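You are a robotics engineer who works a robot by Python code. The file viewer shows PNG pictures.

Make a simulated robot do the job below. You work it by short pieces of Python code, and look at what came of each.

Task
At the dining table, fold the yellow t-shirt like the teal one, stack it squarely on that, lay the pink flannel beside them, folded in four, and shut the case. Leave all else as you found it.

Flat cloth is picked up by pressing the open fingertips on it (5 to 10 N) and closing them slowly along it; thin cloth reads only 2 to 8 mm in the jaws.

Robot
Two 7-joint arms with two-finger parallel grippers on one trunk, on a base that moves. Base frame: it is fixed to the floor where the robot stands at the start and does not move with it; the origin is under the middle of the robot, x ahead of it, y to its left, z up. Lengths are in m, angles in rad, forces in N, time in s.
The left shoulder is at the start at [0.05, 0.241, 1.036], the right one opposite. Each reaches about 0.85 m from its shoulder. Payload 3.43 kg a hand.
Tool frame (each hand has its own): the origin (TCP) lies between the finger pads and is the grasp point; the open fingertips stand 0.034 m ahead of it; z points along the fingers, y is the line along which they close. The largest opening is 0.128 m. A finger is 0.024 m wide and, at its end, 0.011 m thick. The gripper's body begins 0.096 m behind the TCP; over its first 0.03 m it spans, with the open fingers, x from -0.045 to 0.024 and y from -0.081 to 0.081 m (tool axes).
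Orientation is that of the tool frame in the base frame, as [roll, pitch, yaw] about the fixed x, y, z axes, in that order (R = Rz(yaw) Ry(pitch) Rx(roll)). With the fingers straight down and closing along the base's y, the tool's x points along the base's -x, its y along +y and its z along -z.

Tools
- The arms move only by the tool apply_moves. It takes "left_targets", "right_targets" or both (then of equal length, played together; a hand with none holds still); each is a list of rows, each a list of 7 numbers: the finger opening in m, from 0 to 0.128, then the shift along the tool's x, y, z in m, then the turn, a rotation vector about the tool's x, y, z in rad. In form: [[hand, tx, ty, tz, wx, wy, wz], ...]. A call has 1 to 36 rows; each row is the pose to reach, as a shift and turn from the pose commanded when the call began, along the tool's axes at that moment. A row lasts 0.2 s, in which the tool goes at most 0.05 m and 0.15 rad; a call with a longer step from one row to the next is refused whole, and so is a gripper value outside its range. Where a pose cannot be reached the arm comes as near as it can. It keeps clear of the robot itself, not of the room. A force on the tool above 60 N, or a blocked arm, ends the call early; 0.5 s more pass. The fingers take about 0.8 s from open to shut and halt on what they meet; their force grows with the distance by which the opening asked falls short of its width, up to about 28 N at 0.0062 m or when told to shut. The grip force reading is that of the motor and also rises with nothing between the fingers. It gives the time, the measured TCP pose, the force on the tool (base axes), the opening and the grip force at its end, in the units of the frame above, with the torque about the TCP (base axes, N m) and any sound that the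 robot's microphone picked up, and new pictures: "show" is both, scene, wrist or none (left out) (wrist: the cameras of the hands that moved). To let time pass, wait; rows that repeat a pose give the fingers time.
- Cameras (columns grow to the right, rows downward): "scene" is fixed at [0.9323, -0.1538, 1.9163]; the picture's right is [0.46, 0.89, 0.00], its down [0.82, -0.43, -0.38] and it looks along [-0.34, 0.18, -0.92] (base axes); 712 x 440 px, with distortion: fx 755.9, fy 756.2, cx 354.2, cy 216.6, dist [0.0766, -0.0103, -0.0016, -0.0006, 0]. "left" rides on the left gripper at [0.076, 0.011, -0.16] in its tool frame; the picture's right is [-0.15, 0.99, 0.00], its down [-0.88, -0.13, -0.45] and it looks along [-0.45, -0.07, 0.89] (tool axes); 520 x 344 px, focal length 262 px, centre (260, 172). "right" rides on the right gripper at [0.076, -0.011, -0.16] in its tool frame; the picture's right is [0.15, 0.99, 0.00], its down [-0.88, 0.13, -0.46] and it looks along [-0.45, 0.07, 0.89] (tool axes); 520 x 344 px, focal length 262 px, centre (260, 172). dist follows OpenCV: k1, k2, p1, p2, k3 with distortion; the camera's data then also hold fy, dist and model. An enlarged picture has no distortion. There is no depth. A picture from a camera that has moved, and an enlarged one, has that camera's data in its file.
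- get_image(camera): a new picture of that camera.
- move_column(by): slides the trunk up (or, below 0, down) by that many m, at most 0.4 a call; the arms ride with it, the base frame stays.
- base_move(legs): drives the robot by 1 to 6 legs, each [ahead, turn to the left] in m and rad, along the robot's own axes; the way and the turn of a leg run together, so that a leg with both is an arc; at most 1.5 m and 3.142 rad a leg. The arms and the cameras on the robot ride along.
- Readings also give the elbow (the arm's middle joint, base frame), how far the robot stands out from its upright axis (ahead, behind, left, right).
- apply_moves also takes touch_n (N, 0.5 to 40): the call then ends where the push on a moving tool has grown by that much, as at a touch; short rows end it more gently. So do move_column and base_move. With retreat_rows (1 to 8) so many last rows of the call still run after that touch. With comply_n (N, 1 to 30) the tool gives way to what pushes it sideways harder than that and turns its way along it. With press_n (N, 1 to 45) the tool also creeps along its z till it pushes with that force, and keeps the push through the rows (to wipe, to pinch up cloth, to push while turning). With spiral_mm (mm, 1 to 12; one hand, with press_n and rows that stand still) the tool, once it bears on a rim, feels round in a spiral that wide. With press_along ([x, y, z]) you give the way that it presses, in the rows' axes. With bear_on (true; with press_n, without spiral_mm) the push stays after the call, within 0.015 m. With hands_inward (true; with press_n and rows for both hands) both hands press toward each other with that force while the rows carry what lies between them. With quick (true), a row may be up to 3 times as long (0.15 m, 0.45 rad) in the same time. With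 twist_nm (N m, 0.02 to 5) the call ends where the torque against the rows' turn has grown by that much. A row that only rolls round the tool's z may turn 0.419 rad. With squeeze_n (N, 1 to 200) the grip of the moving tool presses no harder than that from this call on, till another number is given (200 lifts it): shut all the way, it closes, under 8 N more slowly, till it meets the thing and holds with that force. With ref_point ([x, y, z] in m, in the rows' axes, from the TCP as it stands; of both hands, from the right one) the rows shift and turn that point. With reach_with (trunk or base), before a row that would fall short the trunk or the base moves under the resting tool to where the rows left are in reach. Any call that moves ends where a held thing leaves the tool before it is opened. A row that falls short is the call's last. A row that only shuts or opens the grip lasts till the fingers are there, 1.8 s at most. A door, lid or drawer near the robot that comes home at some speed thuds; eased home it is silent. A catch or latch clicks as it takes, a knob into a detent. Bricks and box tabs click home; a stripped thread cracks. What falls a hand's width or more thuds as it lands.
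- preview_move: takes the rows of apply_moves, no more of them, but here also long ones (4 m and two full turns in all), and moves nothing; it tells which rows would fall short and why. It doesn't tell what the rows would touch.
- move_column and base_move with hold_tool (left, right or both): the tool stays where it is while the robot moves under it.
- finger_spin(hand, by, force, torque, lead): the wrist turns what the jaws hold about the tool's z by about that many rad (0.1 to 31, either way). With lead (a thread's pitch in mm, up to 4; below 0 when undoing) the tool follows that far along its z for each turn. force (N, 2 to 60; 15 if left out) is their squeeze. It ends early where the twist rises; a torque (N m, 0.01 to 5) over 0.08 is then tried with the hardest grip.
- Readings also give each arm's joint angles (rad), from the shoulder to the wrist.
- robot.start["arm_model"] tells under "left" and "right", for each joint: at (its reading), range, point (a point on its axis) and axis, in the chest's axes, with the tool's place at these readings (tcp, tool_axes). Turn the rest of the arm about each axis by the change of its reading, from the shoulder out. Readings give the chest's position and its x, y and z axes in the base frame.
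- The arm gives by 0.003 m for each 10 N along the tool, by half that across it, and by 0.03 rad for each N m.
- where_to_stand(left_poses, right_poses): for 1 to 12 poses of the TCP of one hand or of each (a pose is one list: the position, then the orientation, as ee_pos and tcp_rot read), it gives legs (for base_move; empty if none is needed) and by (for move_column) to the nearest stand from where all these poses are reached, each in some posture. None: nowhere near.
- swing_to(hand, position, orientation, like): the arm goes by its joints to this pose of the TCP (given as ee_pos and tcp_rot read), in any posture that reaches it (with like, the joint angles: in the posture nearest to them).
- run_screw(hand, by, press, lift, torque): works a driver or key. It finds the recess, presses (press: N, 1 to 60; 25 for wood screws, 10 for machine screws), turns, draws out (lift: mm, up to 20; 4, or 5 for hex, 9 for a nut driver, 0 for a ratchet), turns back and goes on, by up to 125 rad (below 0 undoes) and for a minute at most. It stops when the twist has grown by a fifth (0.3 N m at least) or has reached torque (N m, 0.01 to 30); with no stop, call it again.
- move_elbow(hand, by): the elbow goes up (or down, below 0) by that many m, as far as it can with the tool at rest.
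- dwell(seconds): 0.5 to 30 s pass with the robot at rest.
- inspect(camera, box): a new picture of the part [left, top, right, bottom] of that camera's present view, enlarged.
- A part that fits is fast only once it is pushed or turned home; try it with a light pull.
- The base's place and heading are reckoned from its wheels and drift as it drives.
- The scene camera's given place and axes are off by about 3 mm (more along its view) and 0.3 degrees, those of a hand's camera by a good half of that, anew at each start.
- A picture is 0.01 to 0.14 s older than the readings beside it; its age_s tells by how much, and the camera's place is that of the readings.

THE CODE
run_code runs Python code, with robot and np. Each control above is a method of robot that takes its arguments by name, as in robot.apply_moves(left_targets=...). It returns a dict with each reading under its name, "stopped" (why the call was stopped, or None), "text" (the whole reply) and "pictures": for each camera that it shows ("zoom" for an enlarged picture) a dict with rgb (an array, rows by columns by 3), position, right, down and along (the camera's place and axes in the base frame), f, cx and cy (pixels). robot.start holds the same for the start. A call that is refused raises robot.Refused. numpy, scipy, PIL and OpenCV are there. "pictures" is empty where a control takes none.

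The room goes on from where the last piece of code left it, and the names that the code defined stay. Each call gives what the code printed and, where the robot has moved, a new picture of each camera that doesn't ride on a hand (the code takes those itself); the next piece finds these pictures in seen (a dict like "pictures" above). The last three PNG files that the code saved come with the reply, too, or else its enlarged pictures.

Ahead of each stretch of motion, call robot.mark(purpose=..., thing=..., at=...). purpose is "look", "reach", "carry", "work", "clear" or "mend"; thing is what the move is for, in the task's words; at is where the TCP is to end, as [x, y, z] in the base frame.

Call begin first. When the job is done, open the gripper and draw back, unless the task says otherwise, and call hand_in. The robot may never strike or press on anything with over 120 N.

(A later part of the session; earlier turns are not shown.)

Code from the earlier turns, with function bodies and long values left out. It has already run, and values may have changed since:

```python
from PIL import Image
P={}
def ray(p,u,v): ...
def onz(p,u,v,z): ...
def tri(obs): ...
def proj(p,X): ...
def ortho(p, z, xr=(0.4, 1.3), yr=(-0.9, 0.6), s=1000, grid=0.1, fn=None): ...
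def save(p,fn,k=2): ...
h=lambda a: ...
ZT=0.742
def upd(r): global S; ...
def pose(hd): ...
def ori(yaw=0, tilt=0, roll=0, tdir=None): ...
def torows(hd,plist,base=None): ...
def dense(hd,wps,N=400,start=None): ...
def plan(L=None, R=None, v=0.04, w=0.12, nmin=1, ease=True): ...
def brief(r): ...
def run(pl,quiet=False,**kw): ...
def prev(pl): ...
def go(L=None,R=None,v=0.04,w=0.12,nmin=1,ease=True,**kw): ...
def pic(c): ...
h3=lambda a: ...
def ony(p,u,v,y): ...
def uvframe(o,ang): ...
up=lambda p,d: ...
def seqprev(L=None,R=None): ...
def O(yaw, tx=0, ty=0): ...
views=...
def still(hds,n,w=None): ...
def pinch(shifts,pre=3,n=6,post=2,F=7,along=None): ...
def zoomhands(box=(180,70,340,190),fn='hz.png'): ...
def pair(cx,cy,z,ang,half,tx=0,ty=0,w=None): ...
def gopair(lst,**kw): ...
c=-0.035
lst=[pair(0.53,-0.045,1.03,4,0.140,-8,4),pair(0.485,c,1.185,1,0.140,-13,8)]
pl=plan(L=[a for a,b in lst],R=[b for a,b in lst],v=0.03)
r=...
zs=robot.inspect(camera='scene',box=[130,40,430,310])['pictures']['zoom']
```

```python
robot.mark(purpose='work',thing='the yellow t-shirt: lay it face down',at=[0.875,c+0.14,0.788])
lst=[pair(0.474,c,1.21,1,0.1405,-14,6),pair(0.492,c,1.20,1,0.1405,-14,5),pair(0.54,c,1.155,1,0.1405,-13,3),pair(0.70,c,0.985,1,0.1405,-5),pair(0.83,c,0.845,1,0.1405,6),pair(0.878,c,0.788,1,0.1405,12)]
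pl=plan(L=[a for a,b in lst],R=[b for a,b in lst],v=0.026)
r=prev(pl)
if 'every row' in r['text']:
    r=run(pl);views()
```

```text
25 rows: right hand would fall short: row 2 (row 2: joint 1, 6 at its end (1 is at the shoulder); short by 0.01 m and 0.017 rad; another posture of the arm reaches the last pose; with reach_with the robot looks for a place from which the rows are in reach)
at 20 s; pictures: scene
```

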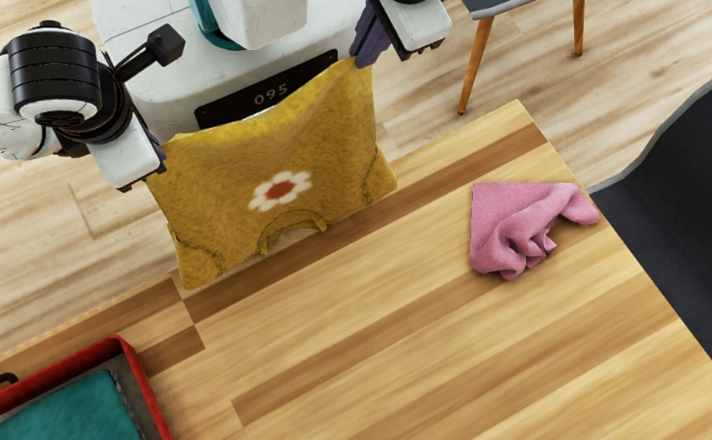

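```python
lst=[pair(0.478,c,1.208,1,0.1415,-12,14),pair(0.495,c,1.20,1,0.1415,-11,13),pair(0.54,c,1.155,1,0.141,-10,8),pair(0.70,c,0.985,1,0.1405,-4,2),pair(0.83,c,0.845,1,0.1405,6),pair(0.878,c,0.788,1,0.1405,12)]
pl=plan(L=[a for a,b in lst],R=[b for a,b in lst],v=0.026)
r=prev(pl)
if 'every row' in r['text']:
    r=run(pl);views()
```

```text
25 rows: every row is in reach
t=25.0 stopped=None
 left: p=[0.8758, 0.1057, 0.7876] rot=[-2.932, -0.005, -1.553] F=[-0.5, -1.1, 1.5] w=0.004 g=27.7 elb=[0.613, 0.313, 1.061]
 right: p=[0.8811, -0.1762, 0.7875] rot=[2.937, 0.0, 1.585] F=[-2.7, -1.0, 0.6] w=0.0054 g=3.6 elb=[0.597, -0.343, 1.103]
  > left joints allow a turn about the tool's z of: [2.269, -3.665]
  > right joints allow a turn about the tool's z of: [4.014, -2.094]
at 25 s; pictures: scene, hands.png
```

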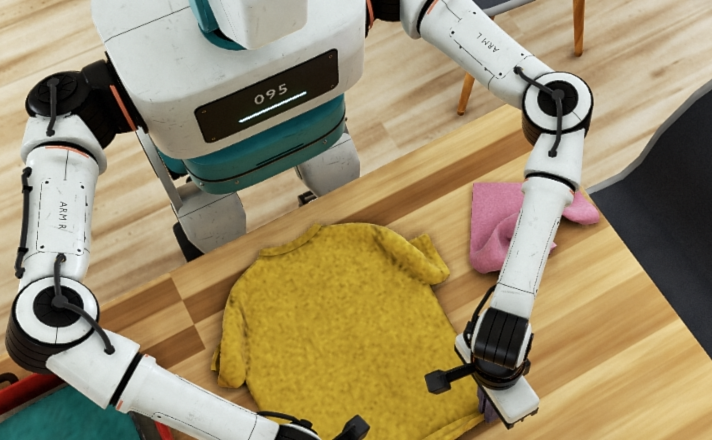

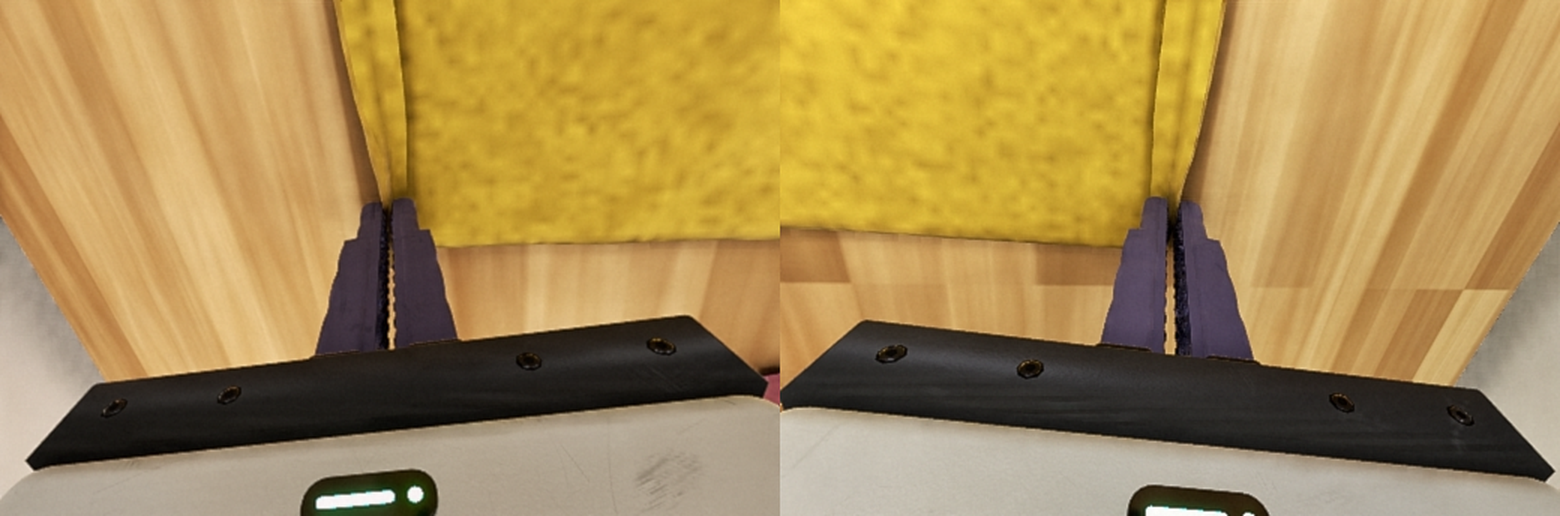

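```python
robot.mark(purpose='clear',thing='the yellow t-shirt',at=[0.92,c+0.14,0.84])
lst=[pair(0.886,c,0.788,1,0.1405,13,0,0.036)]
r=gopair(lst,nmin=4,quiet=True)
zoomhands((130,0,400,200),'hz0.png')
lst=[pair(0.925,c,0.789,1,0.1405,18,0,0.036),pair(0.925,c,0.85,1,0.1405,20,0,0.036)]
r=gopair(lst,v=0.02)
views()
```

```text
t=28.3 stopped=None
 left: p=[0.9224, 0.1052, 0.8505] rot=[-2.789, -0.009, -1.559] F=[-2.2, -0.5, -0.2] w=0.036 g=0.0 elb=[0.613, 0.301, 1.084]
 right: p=[0.9265, -0.1745, 0.8504] rot=[2.787, 0.007, 1.593] F=[-1.7, -0.6, -1.3] w=0.0362 g=0.1 elb=[0.595, -0.335, 1.1219]
  > left joints allow a turn about the tool's z of: [2.269, -3.665]
  > right joints allow a turn about the tool's z of: [4.014, -2.094]
at 28 s; pictures: scene, hz0.png, hands.png
```

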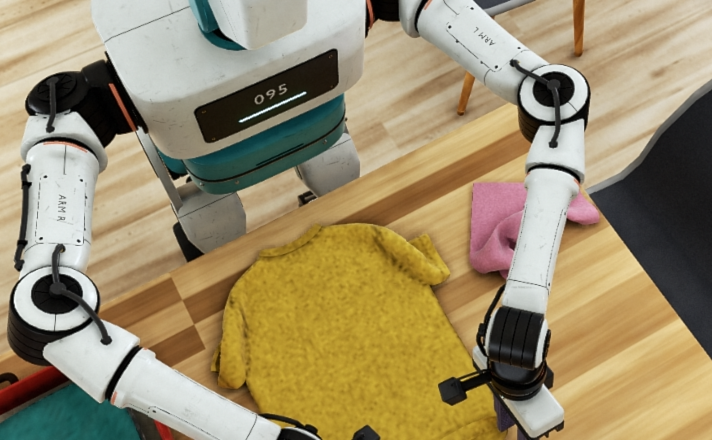

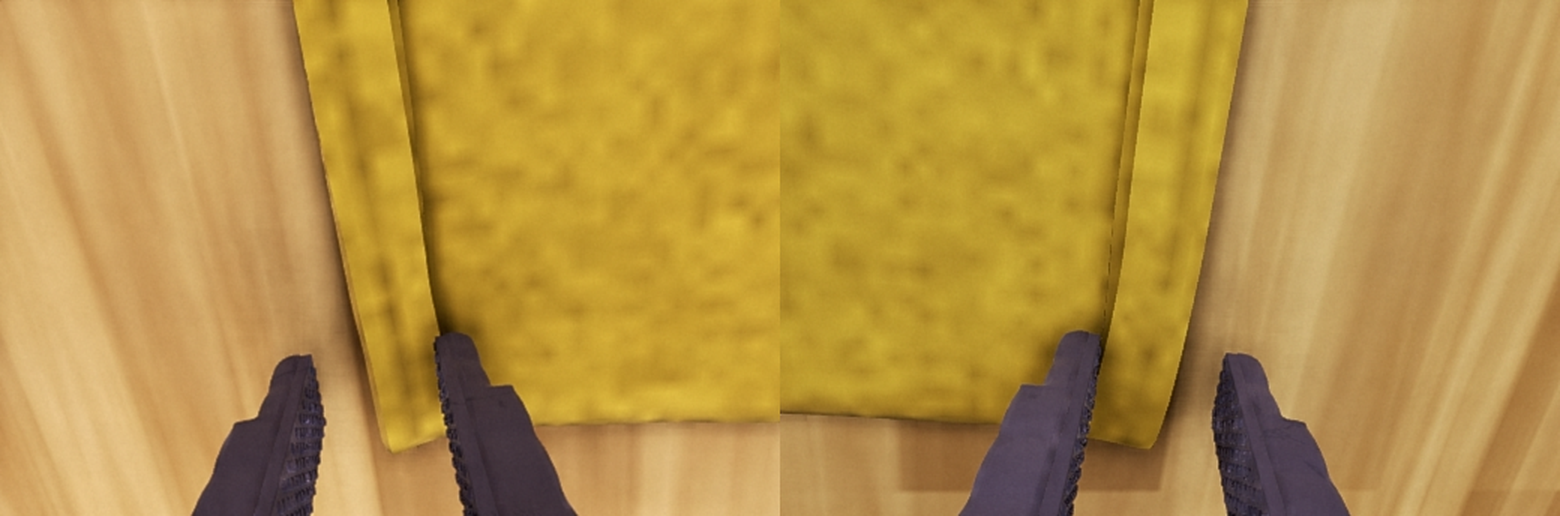

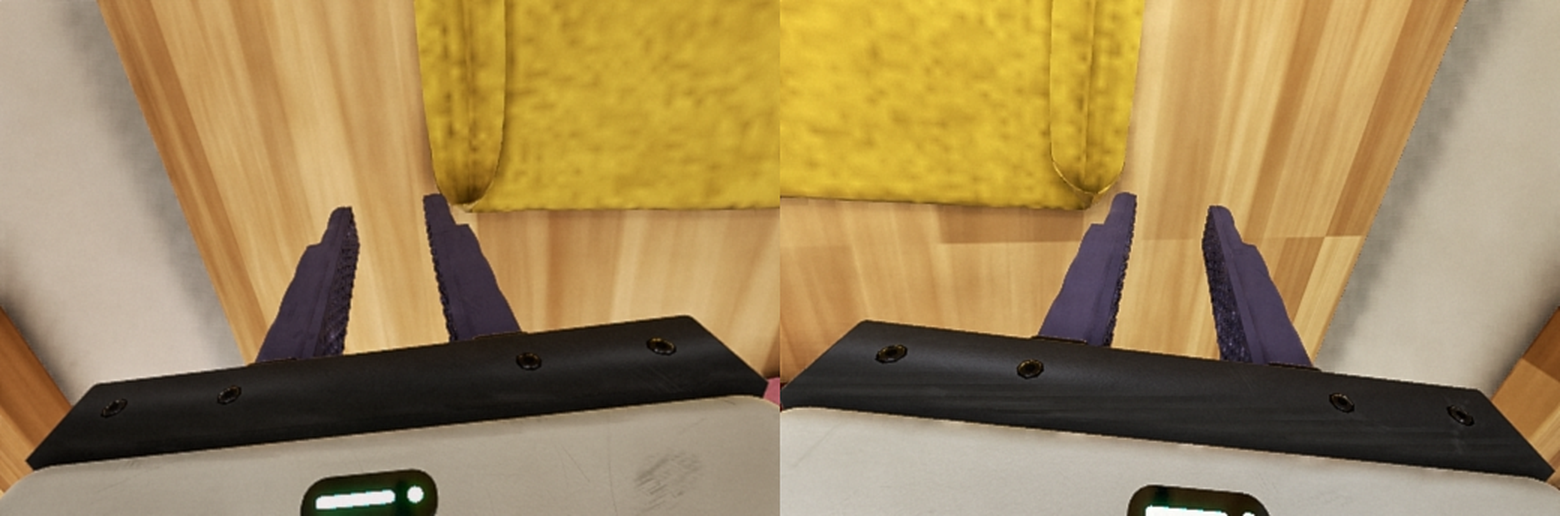

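```python
zs=robot.inspect(camera='scene',box=[190,200,490,440])['pictures']['zoom'];save(zs,'z0.png',2)
ortho(zs,ZT+0.004,xr=(0.44,0.95),yr=(-0.3,0.24),s=2200,grid=0.05,fn='o.png')
a=ortho(P['left'],ZT+0.003,xr=(0.8,0.96),yr=(0.0,0.18),s=3500,grid=0.02)
b=ortho(P['right'],ZT+0.003,xr=(0.8,0.96),yr=(-0.25,-0.07),s=3500,grid=0.02)
Image.fromarray(np.hstack([a,b])).save('o2.png')
```

```text
at 28 s; pictures: z0.png, o.png, o2.png
```

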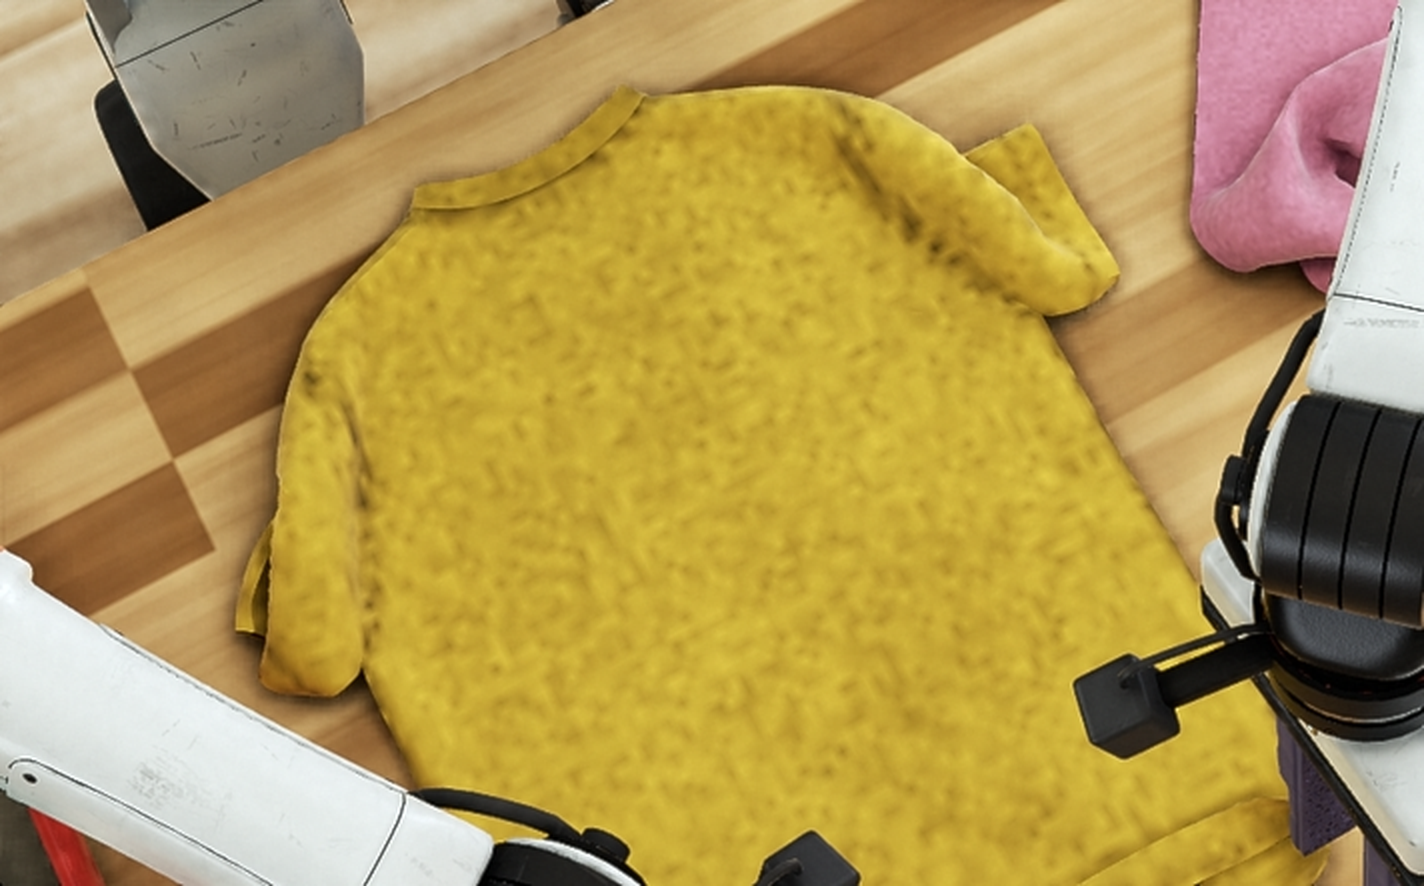

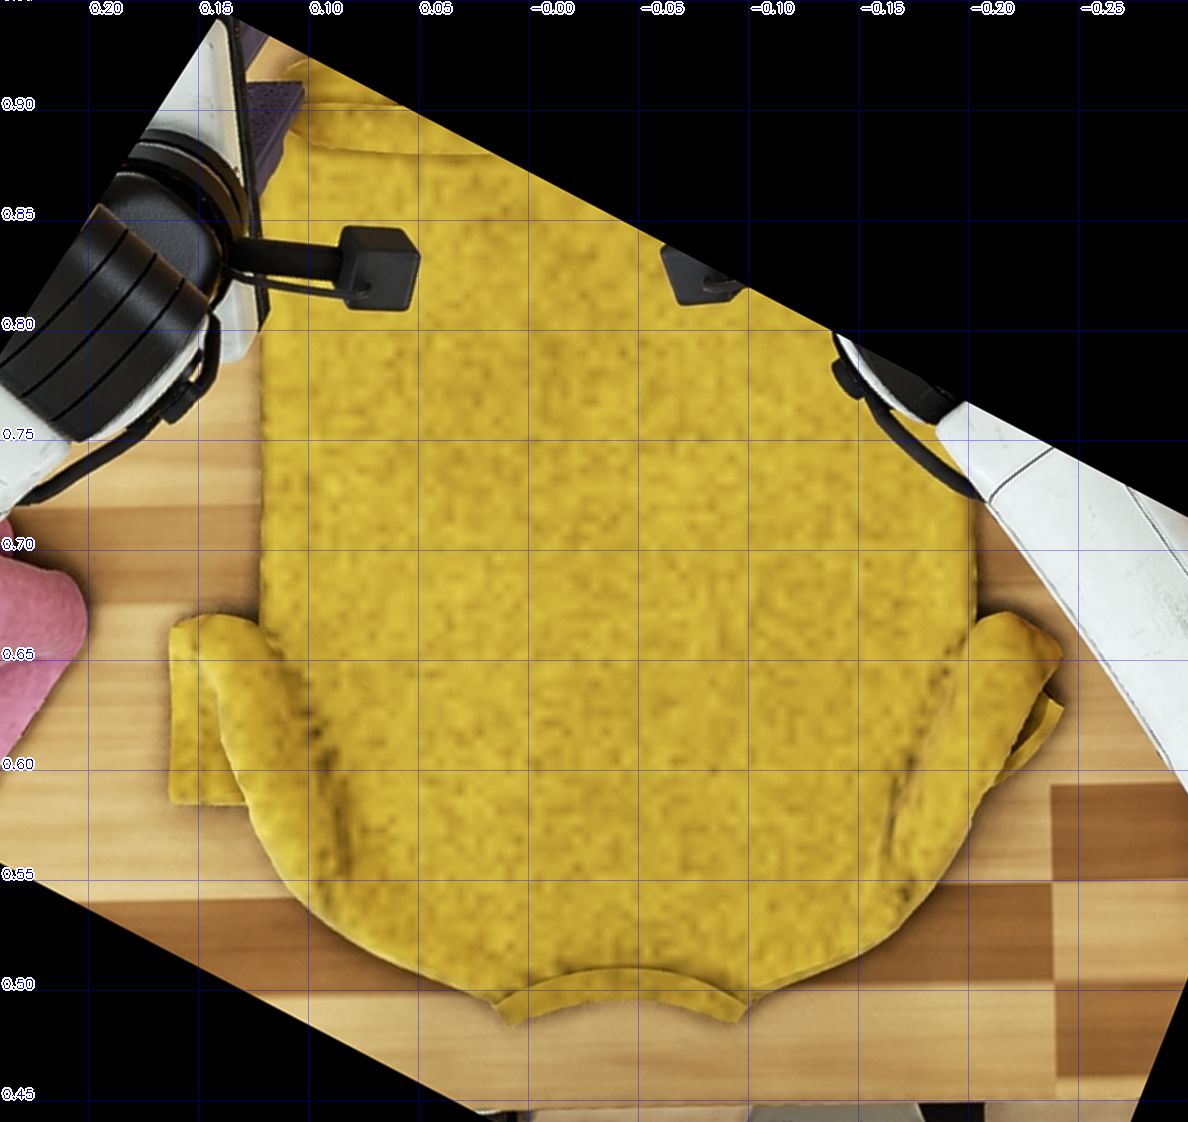

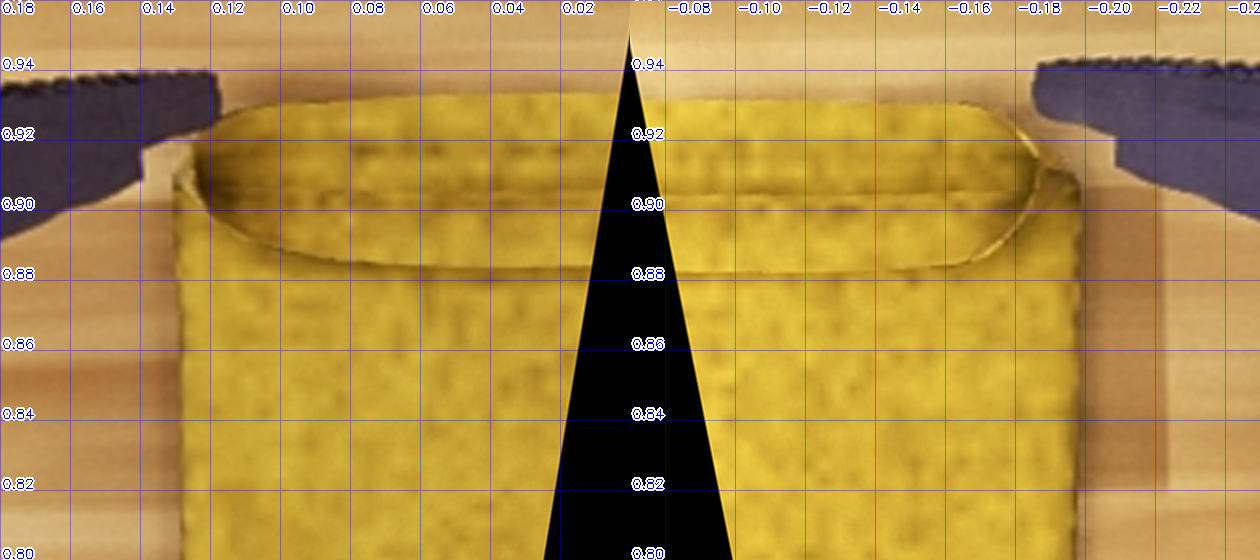

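```python
c=-0.0355
hL=np.array([0.893,0.110,0.7785]); ohL=O(180,13)
sR=np.array([0.609,0.158,0.777]); osR=O(-90,0,4)
robot.mark(purpose='reach',thing='the yellow t-shirt: left hem corner and sleeve',at=list(map(float,hL)))
pl=plan(L=[([0.905,0.11,0.845],O(135,17),0.03),(up(hL,0.035),ohL,0.028)],R=[([0.72,-0.06,0.86],O(-90,8,6),0.03),(up(sR,0.04),osR,0.03)],v=0.045,w=0.135)
r=prev(pl)
if 'every row' in r['text']:
    r=run(pl);views()
    a=ortho(P['left'],ZT+0.003,xr=(0.8,0.96),yr=(0.02,0.2),s=3500,grid=0.02)
    b=ortho(P['right'],ZT+0.003,xr=(0.54,0.70),yr=(0.05,0.23),s=3500,grid=0.02)
    Image.fromarray(np.hstack([a,b])).save('o2.png')
```

```text
13 rows: every row is in reach
t=31.3 stopped=None
 left: p=[0.8931, 0.1102, 0.8128] rot=[-3.136, -0.229, 0.002] F=[0.2, -1.0, 1.8] w=0.028 g=0.0 elb=[0.614, 0.306, 1.067]
 right: p=[0.6091, 0.1583, 0.819] rot=[3.14, -0.072, 1.574] F=[-1.9, -2.2, 1.3] w=0.0302 g=0.0 elb=[0.585, -0.143, 1.147]
  > left joints allow a turn about the tool's z of: [3.665, -2.094]
  > right joints allow a turn about the tool's z of: [0.349, -2.967]
at 31 s; pictures: scene, hands.png, o2.png
```

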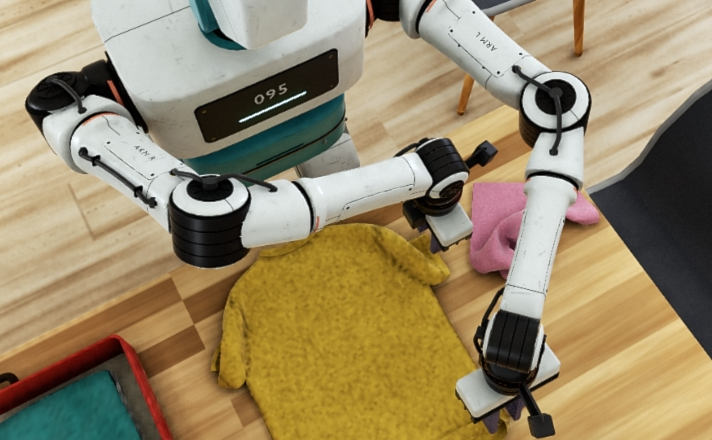

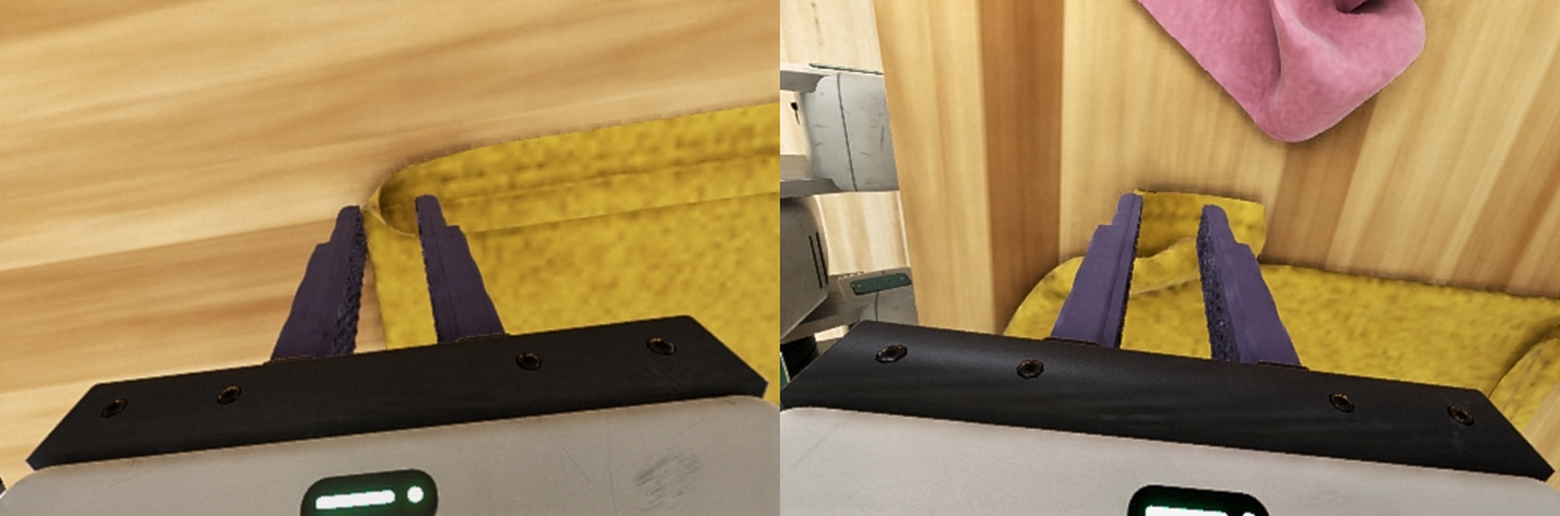

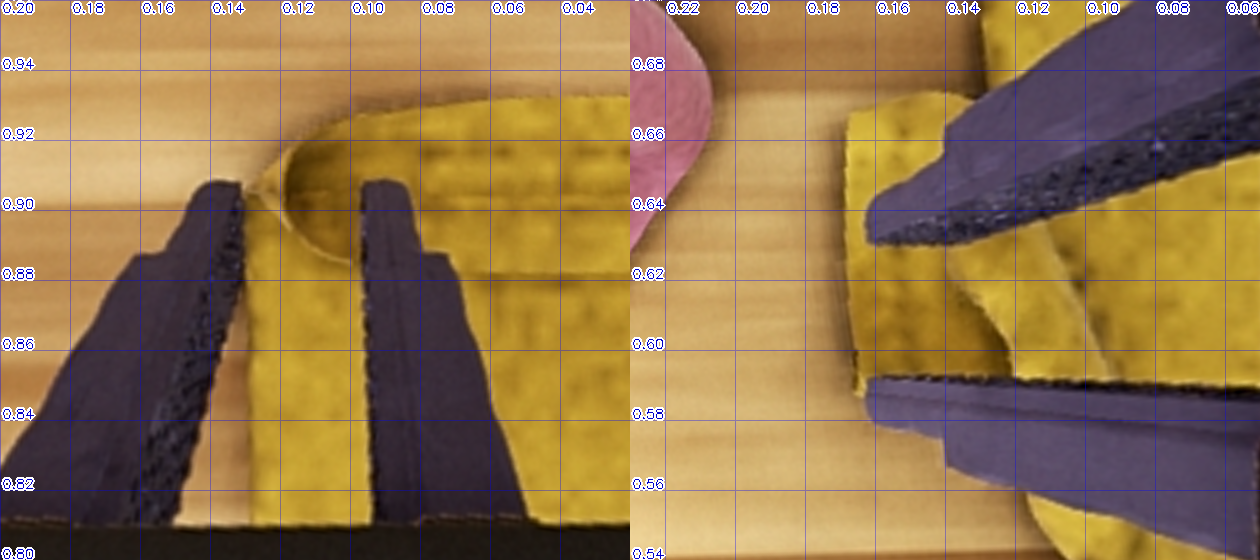

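```python
sR=np.array([0.610,0.155,0.777]);hL=np.array([0.895,0.1095,0.7785])
r=go(L=[(up(hL,0.002),ohL)],R=[(up(sR,0.002),osR)],v=0.015,quiet=True)
r=pinch({'left':[0,-0.012,0],'right':[0,0,0]},pre=5,n=5,post=3,F=8)
views();zoomhands()
```

```text
t=35.2 stopped=None
 left: p=[0.8969, 0.0982, 0.7783] rot=[-3.136, -0.229, 0.004] F=[-0.3, 2.8, 8.6] w=0.0022 g=28.0 elb=[0.618, 0.291, 1.047]
 right: p=[0.6102, 0.1549, 0.7778] rot=[-3.138, -0.066, 1.564] F=[-0.3, -0.9, 8.2] w=0.003 g=28.4 elb=[0.589, -0.137, 1.129]
  > left joints allow a turn about the tool's z of: [3.665, -2.094]
  > right joints allow a turn about the tool's z of: [0.175, -2.967]
at 35 s; pictures: scene, hands.png, hz.png
```

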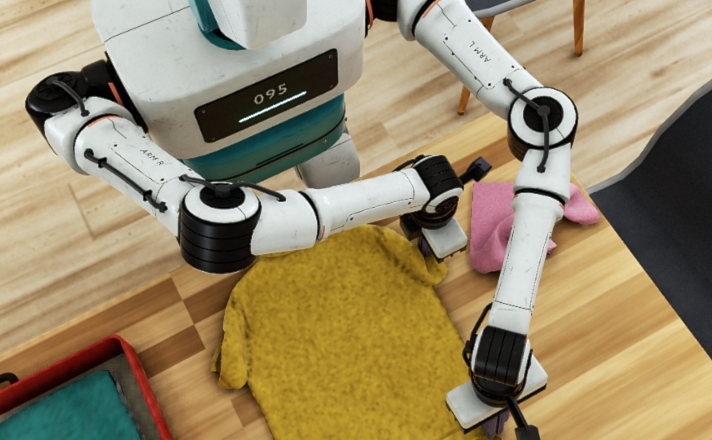

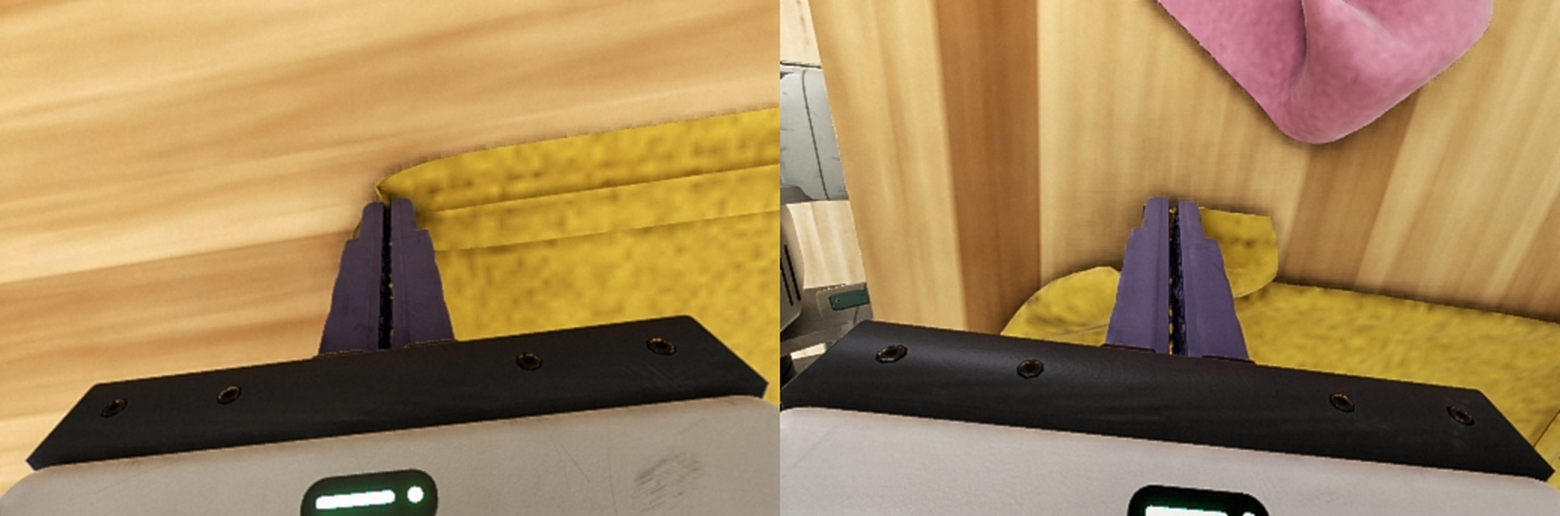

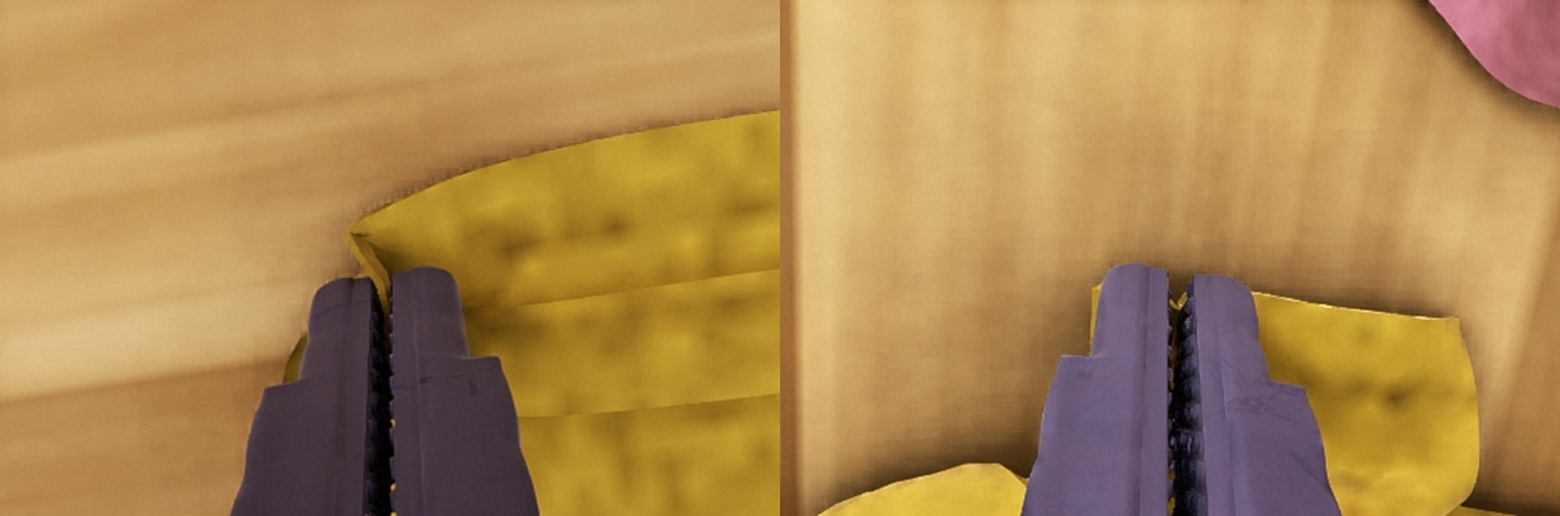

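```python
def T(x,y,hgt,R,w=None):
    # waypoint from the fingertips' middle: height above the table
    return (np.array([x,y,ZT+hgt])-0.034*R.apply([0,0,1]),R,w)
robot.mark(purpose='work',thing='the yellow t-shirt: fold the left side in',at=[0.897,0.006,0.79])
L=[T(0.904,0.080,0.027,O(180,14)),T(0.904,0.053,0.044,O(180,16)),T(0.904,0.029,0.034,O(180,18,3)),T(0.904,0.008,0.015,O(180,20,6))]
R=[T(0.610,0.128,0.075,O(-90,0,8)),T(0.609,0.053,0.127,O(-90,0,18)),T(0.608,-0.024,0.082,O(-90,0,32)),T(0.608,-0.074,0.022,O(-90,0,45))]
pl=plan(L=L,R=R,v=0.024)
r=prev(pl)
if 'every row' in r['text']:
    r=run(pl);views()
    zs=robot.inspect(camera='scene',box=[190,200,490,440])['pictures']['zoom']
    ortho(zs,ZT+0.006,xr=(0.44,0.95),yr=(-0.3,0.24),s=2000,grid=0.05,fn='o.png')
```

```text
16 rows: every row is in reach
t=38.9 stopped=None
 left: p=[0.8916, 0.0046, 0.7855] rot=[-3.04, -0.344, -0.026] F=[-1.0, 1.0, 4.3] w=0.0022 g=28.1 elb=[0.621, 0.21, 1.052]
 right: p=[0.6089, -0.0983, 0.7839] rot=[3.135, -0.787, 1.578] F=[-0.3, 0.4, 4.9] w=0.0028 g=28.2 elb=[0.463, -0.513, 1.04]
  > left joints allow a turn about the tool's z of: [4.014, -1.92]
  > right joints allow a turn about the tool's z of: [4.189, -2.269]
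at 39 s; pictures: scene, hands.png, o.png
```

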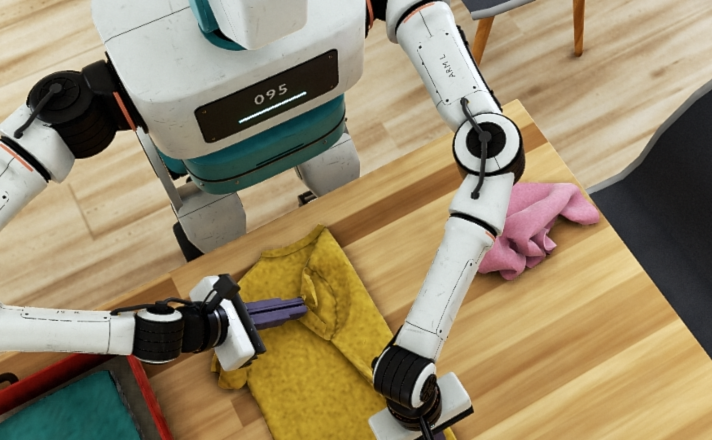

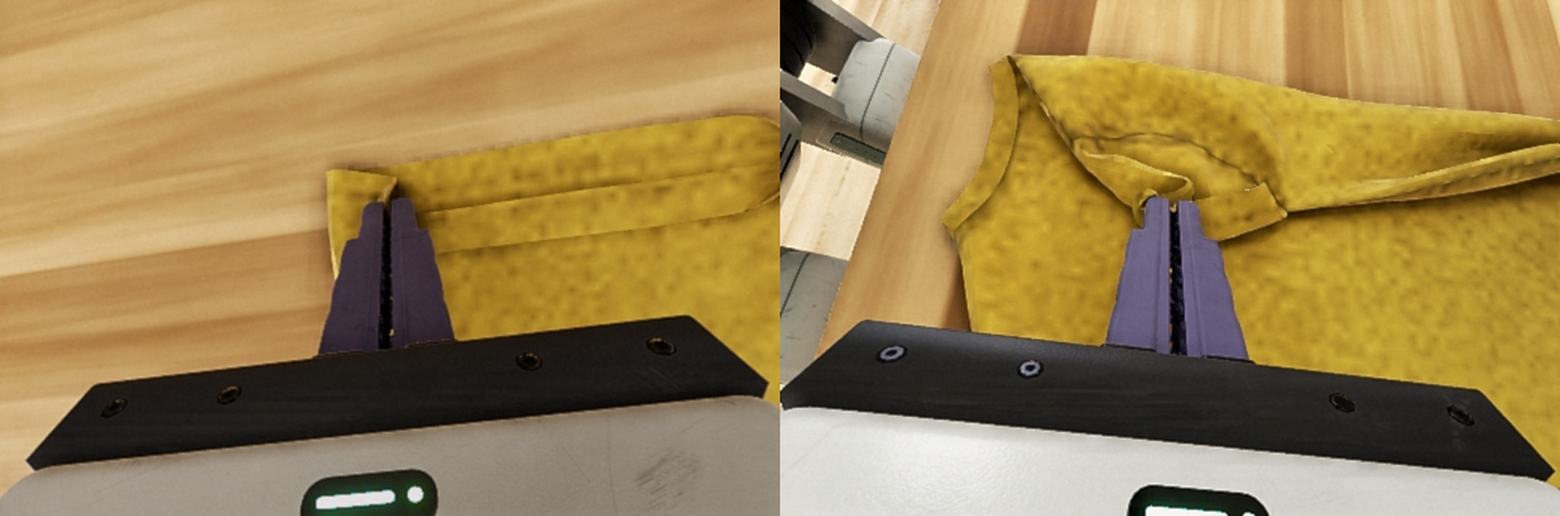

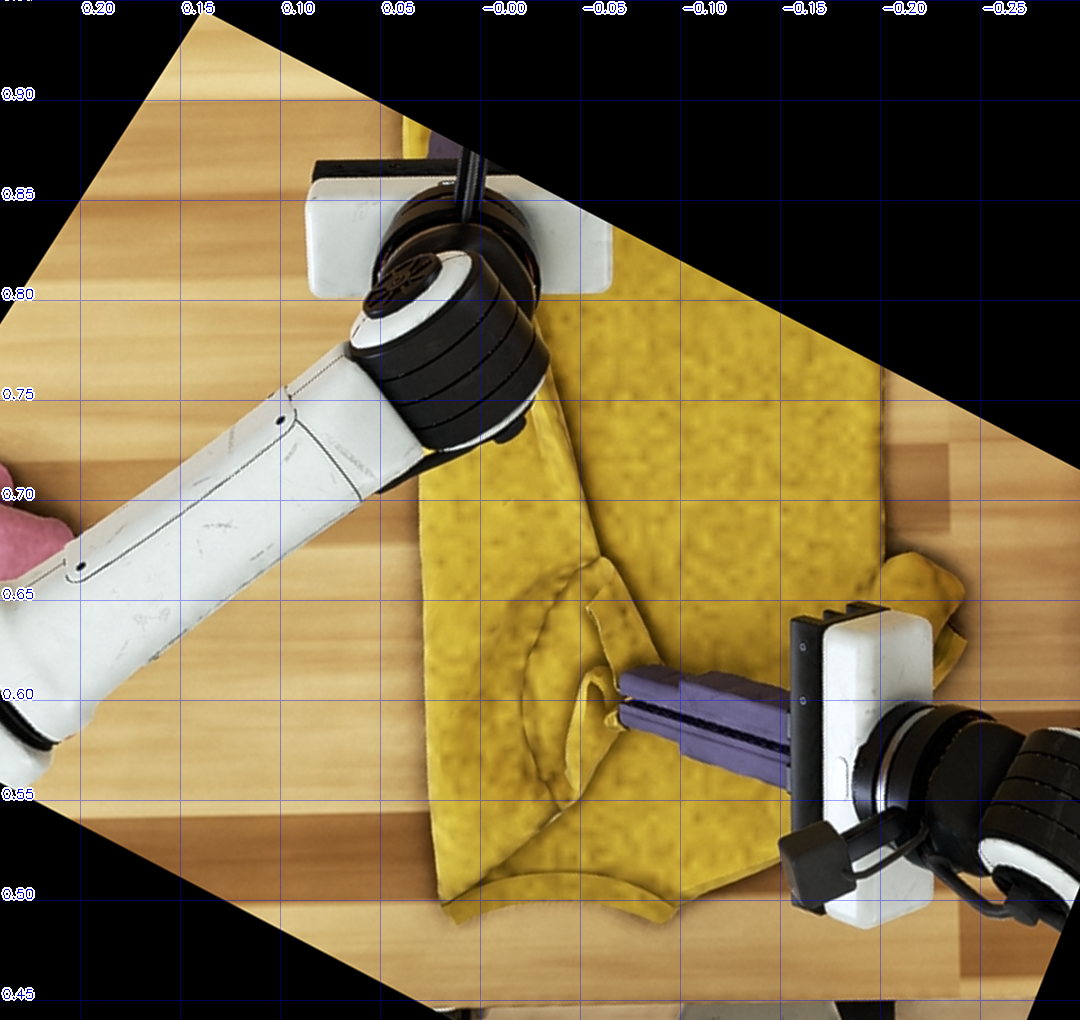

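```python
a=ortho(P['left'],ZT+0.006,xr=(0.8,0.96),yr=(-0.22,0.08),s=3500,grid=0.02,fn='o.png')
b=ortho(P['right'],ZT+0.006,xr=(0.46,0.82),yr=(-0.15,0.1),s=3000,grid=0.02,fn='o2.png')
zoomhands((150,40,380,190))
```

```text
at 40 s; pictures: o.png, o2.png, hz.png
```

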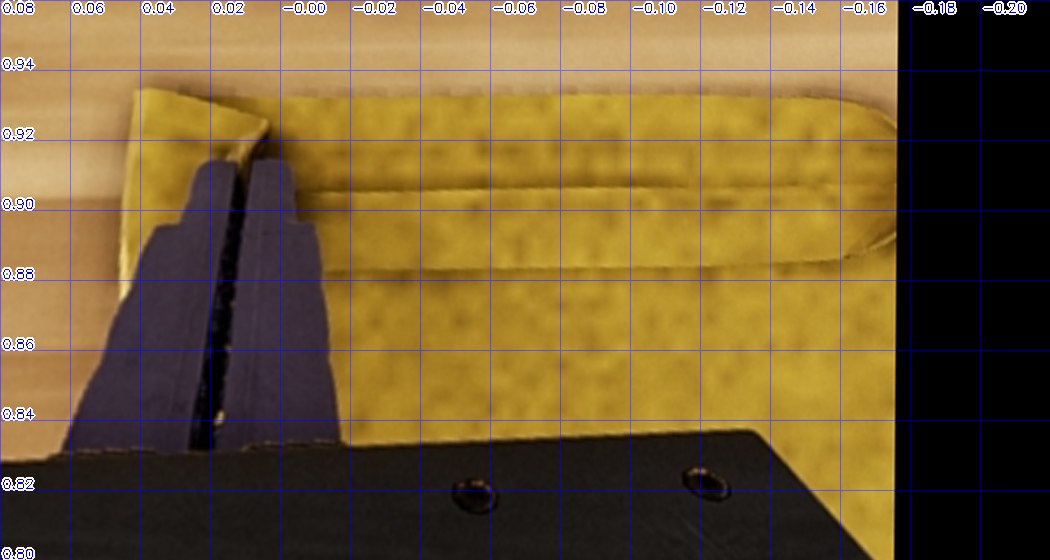

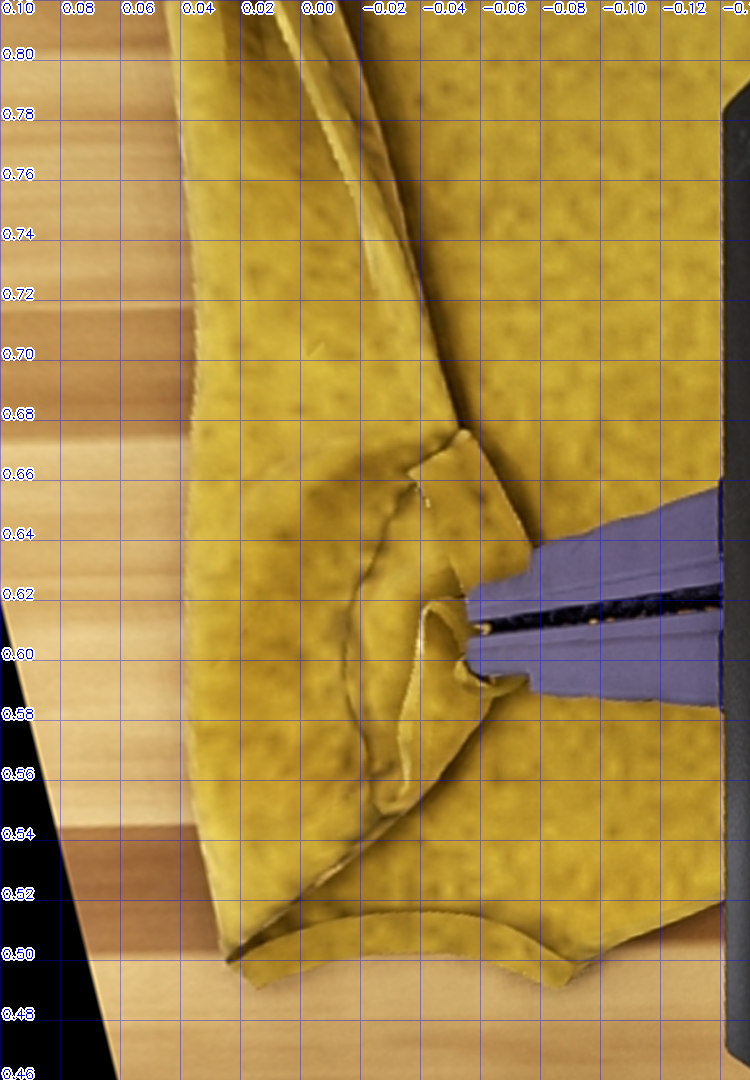

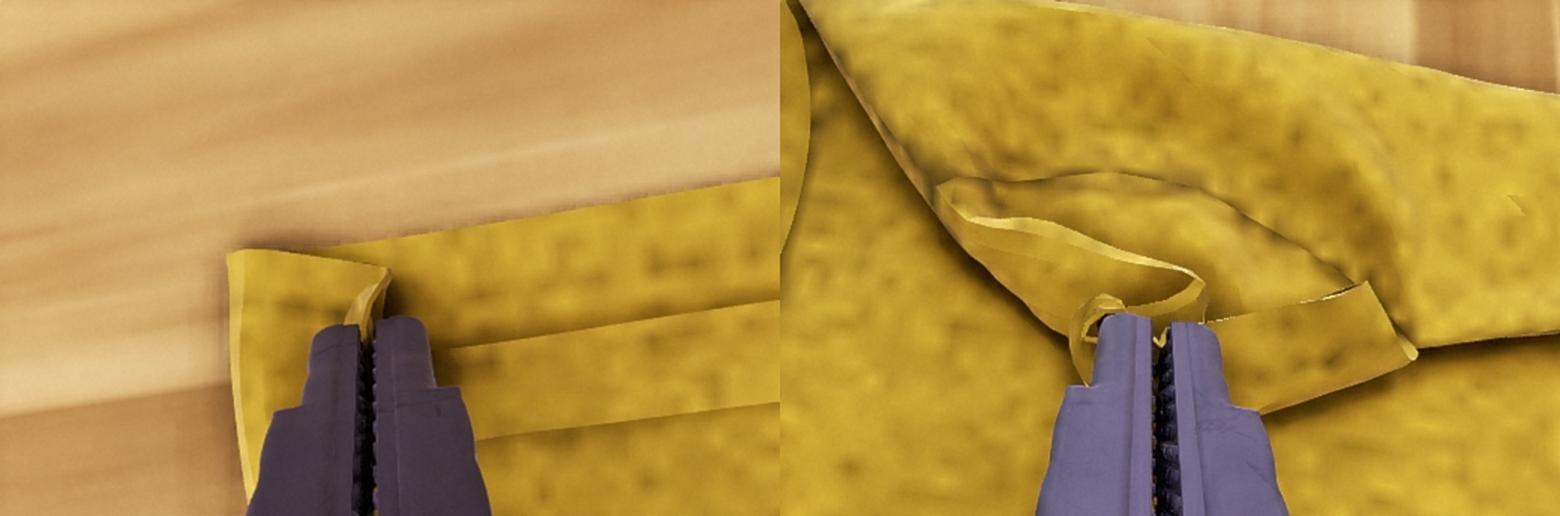

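```python
robot.mark(purpose='mend',thing='the yellow t-shirt: lay the left fold wider',at=[0.60,-0.07,0.79])
oo=O(180,19,4);o2=O(-90,0,40)
L=[T(0.904,0.024,0.033,oo),T(0.904,0.048,0.042,oo),T(0.904,0.072,0.033,oo),T(0.904,0.052,0.034,oo),T(0.904,0.033,0.027,oo),T(0.904,0.019,0.016,oo)]
R=[T(0.610,-0.04,0.085,o2),T(0.612,0.04,0.118,o2),T(0.612,0.118,0.088,o2),T(0.606,0.05,0.080,o2),T(0.602,-0.01,0.058,o2),T(0.600,-0.046,0.026,o2)]
pl=plan(L=L,R=R,v=0.028)
r=prev(pl)
if 'every row' in r['text']:
    r=run(pl);views()
    a=ortho(P['left'],ZT+0.006,xr=(0.8,0.96),yr=(-0.15,0.1),s=3000,grid=0.02)
    b=ortho(P['right'],ZT+0.006,xr=(0.46,0.80),yr=(-0.15,0.1),s=3000,grid=0.02)
    Image.fromarray(np.vstack([a,b])).save('o.png')
```

```text
17 rows: every row is in reach
t=43.5 stopped=None
 left: p=[0.8928, 0.0155, 0.7892] rot=[-3.067, -0.33, -0.009] F=[-1.7, 1.8, 2.0] w=0.0022 g=28.2 elb=[0.622, 0.223, 1.054]
 right: p=[0.6001, -0.0681, 0.7937] rot=[-3.133, -0.702, 1.566] F=[0.0, 0.5, 3.1] w=0.0028 g=28.1 elb=[0.499, -0.487, 1.068]
  > left joints allow a turn about the tool's z of: [4.014, -1.92]
  > right joints allow a turn about the tool's z of: [4.014, -2.443]
at 44 s; pictures: scene, hands.png, o.png
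```

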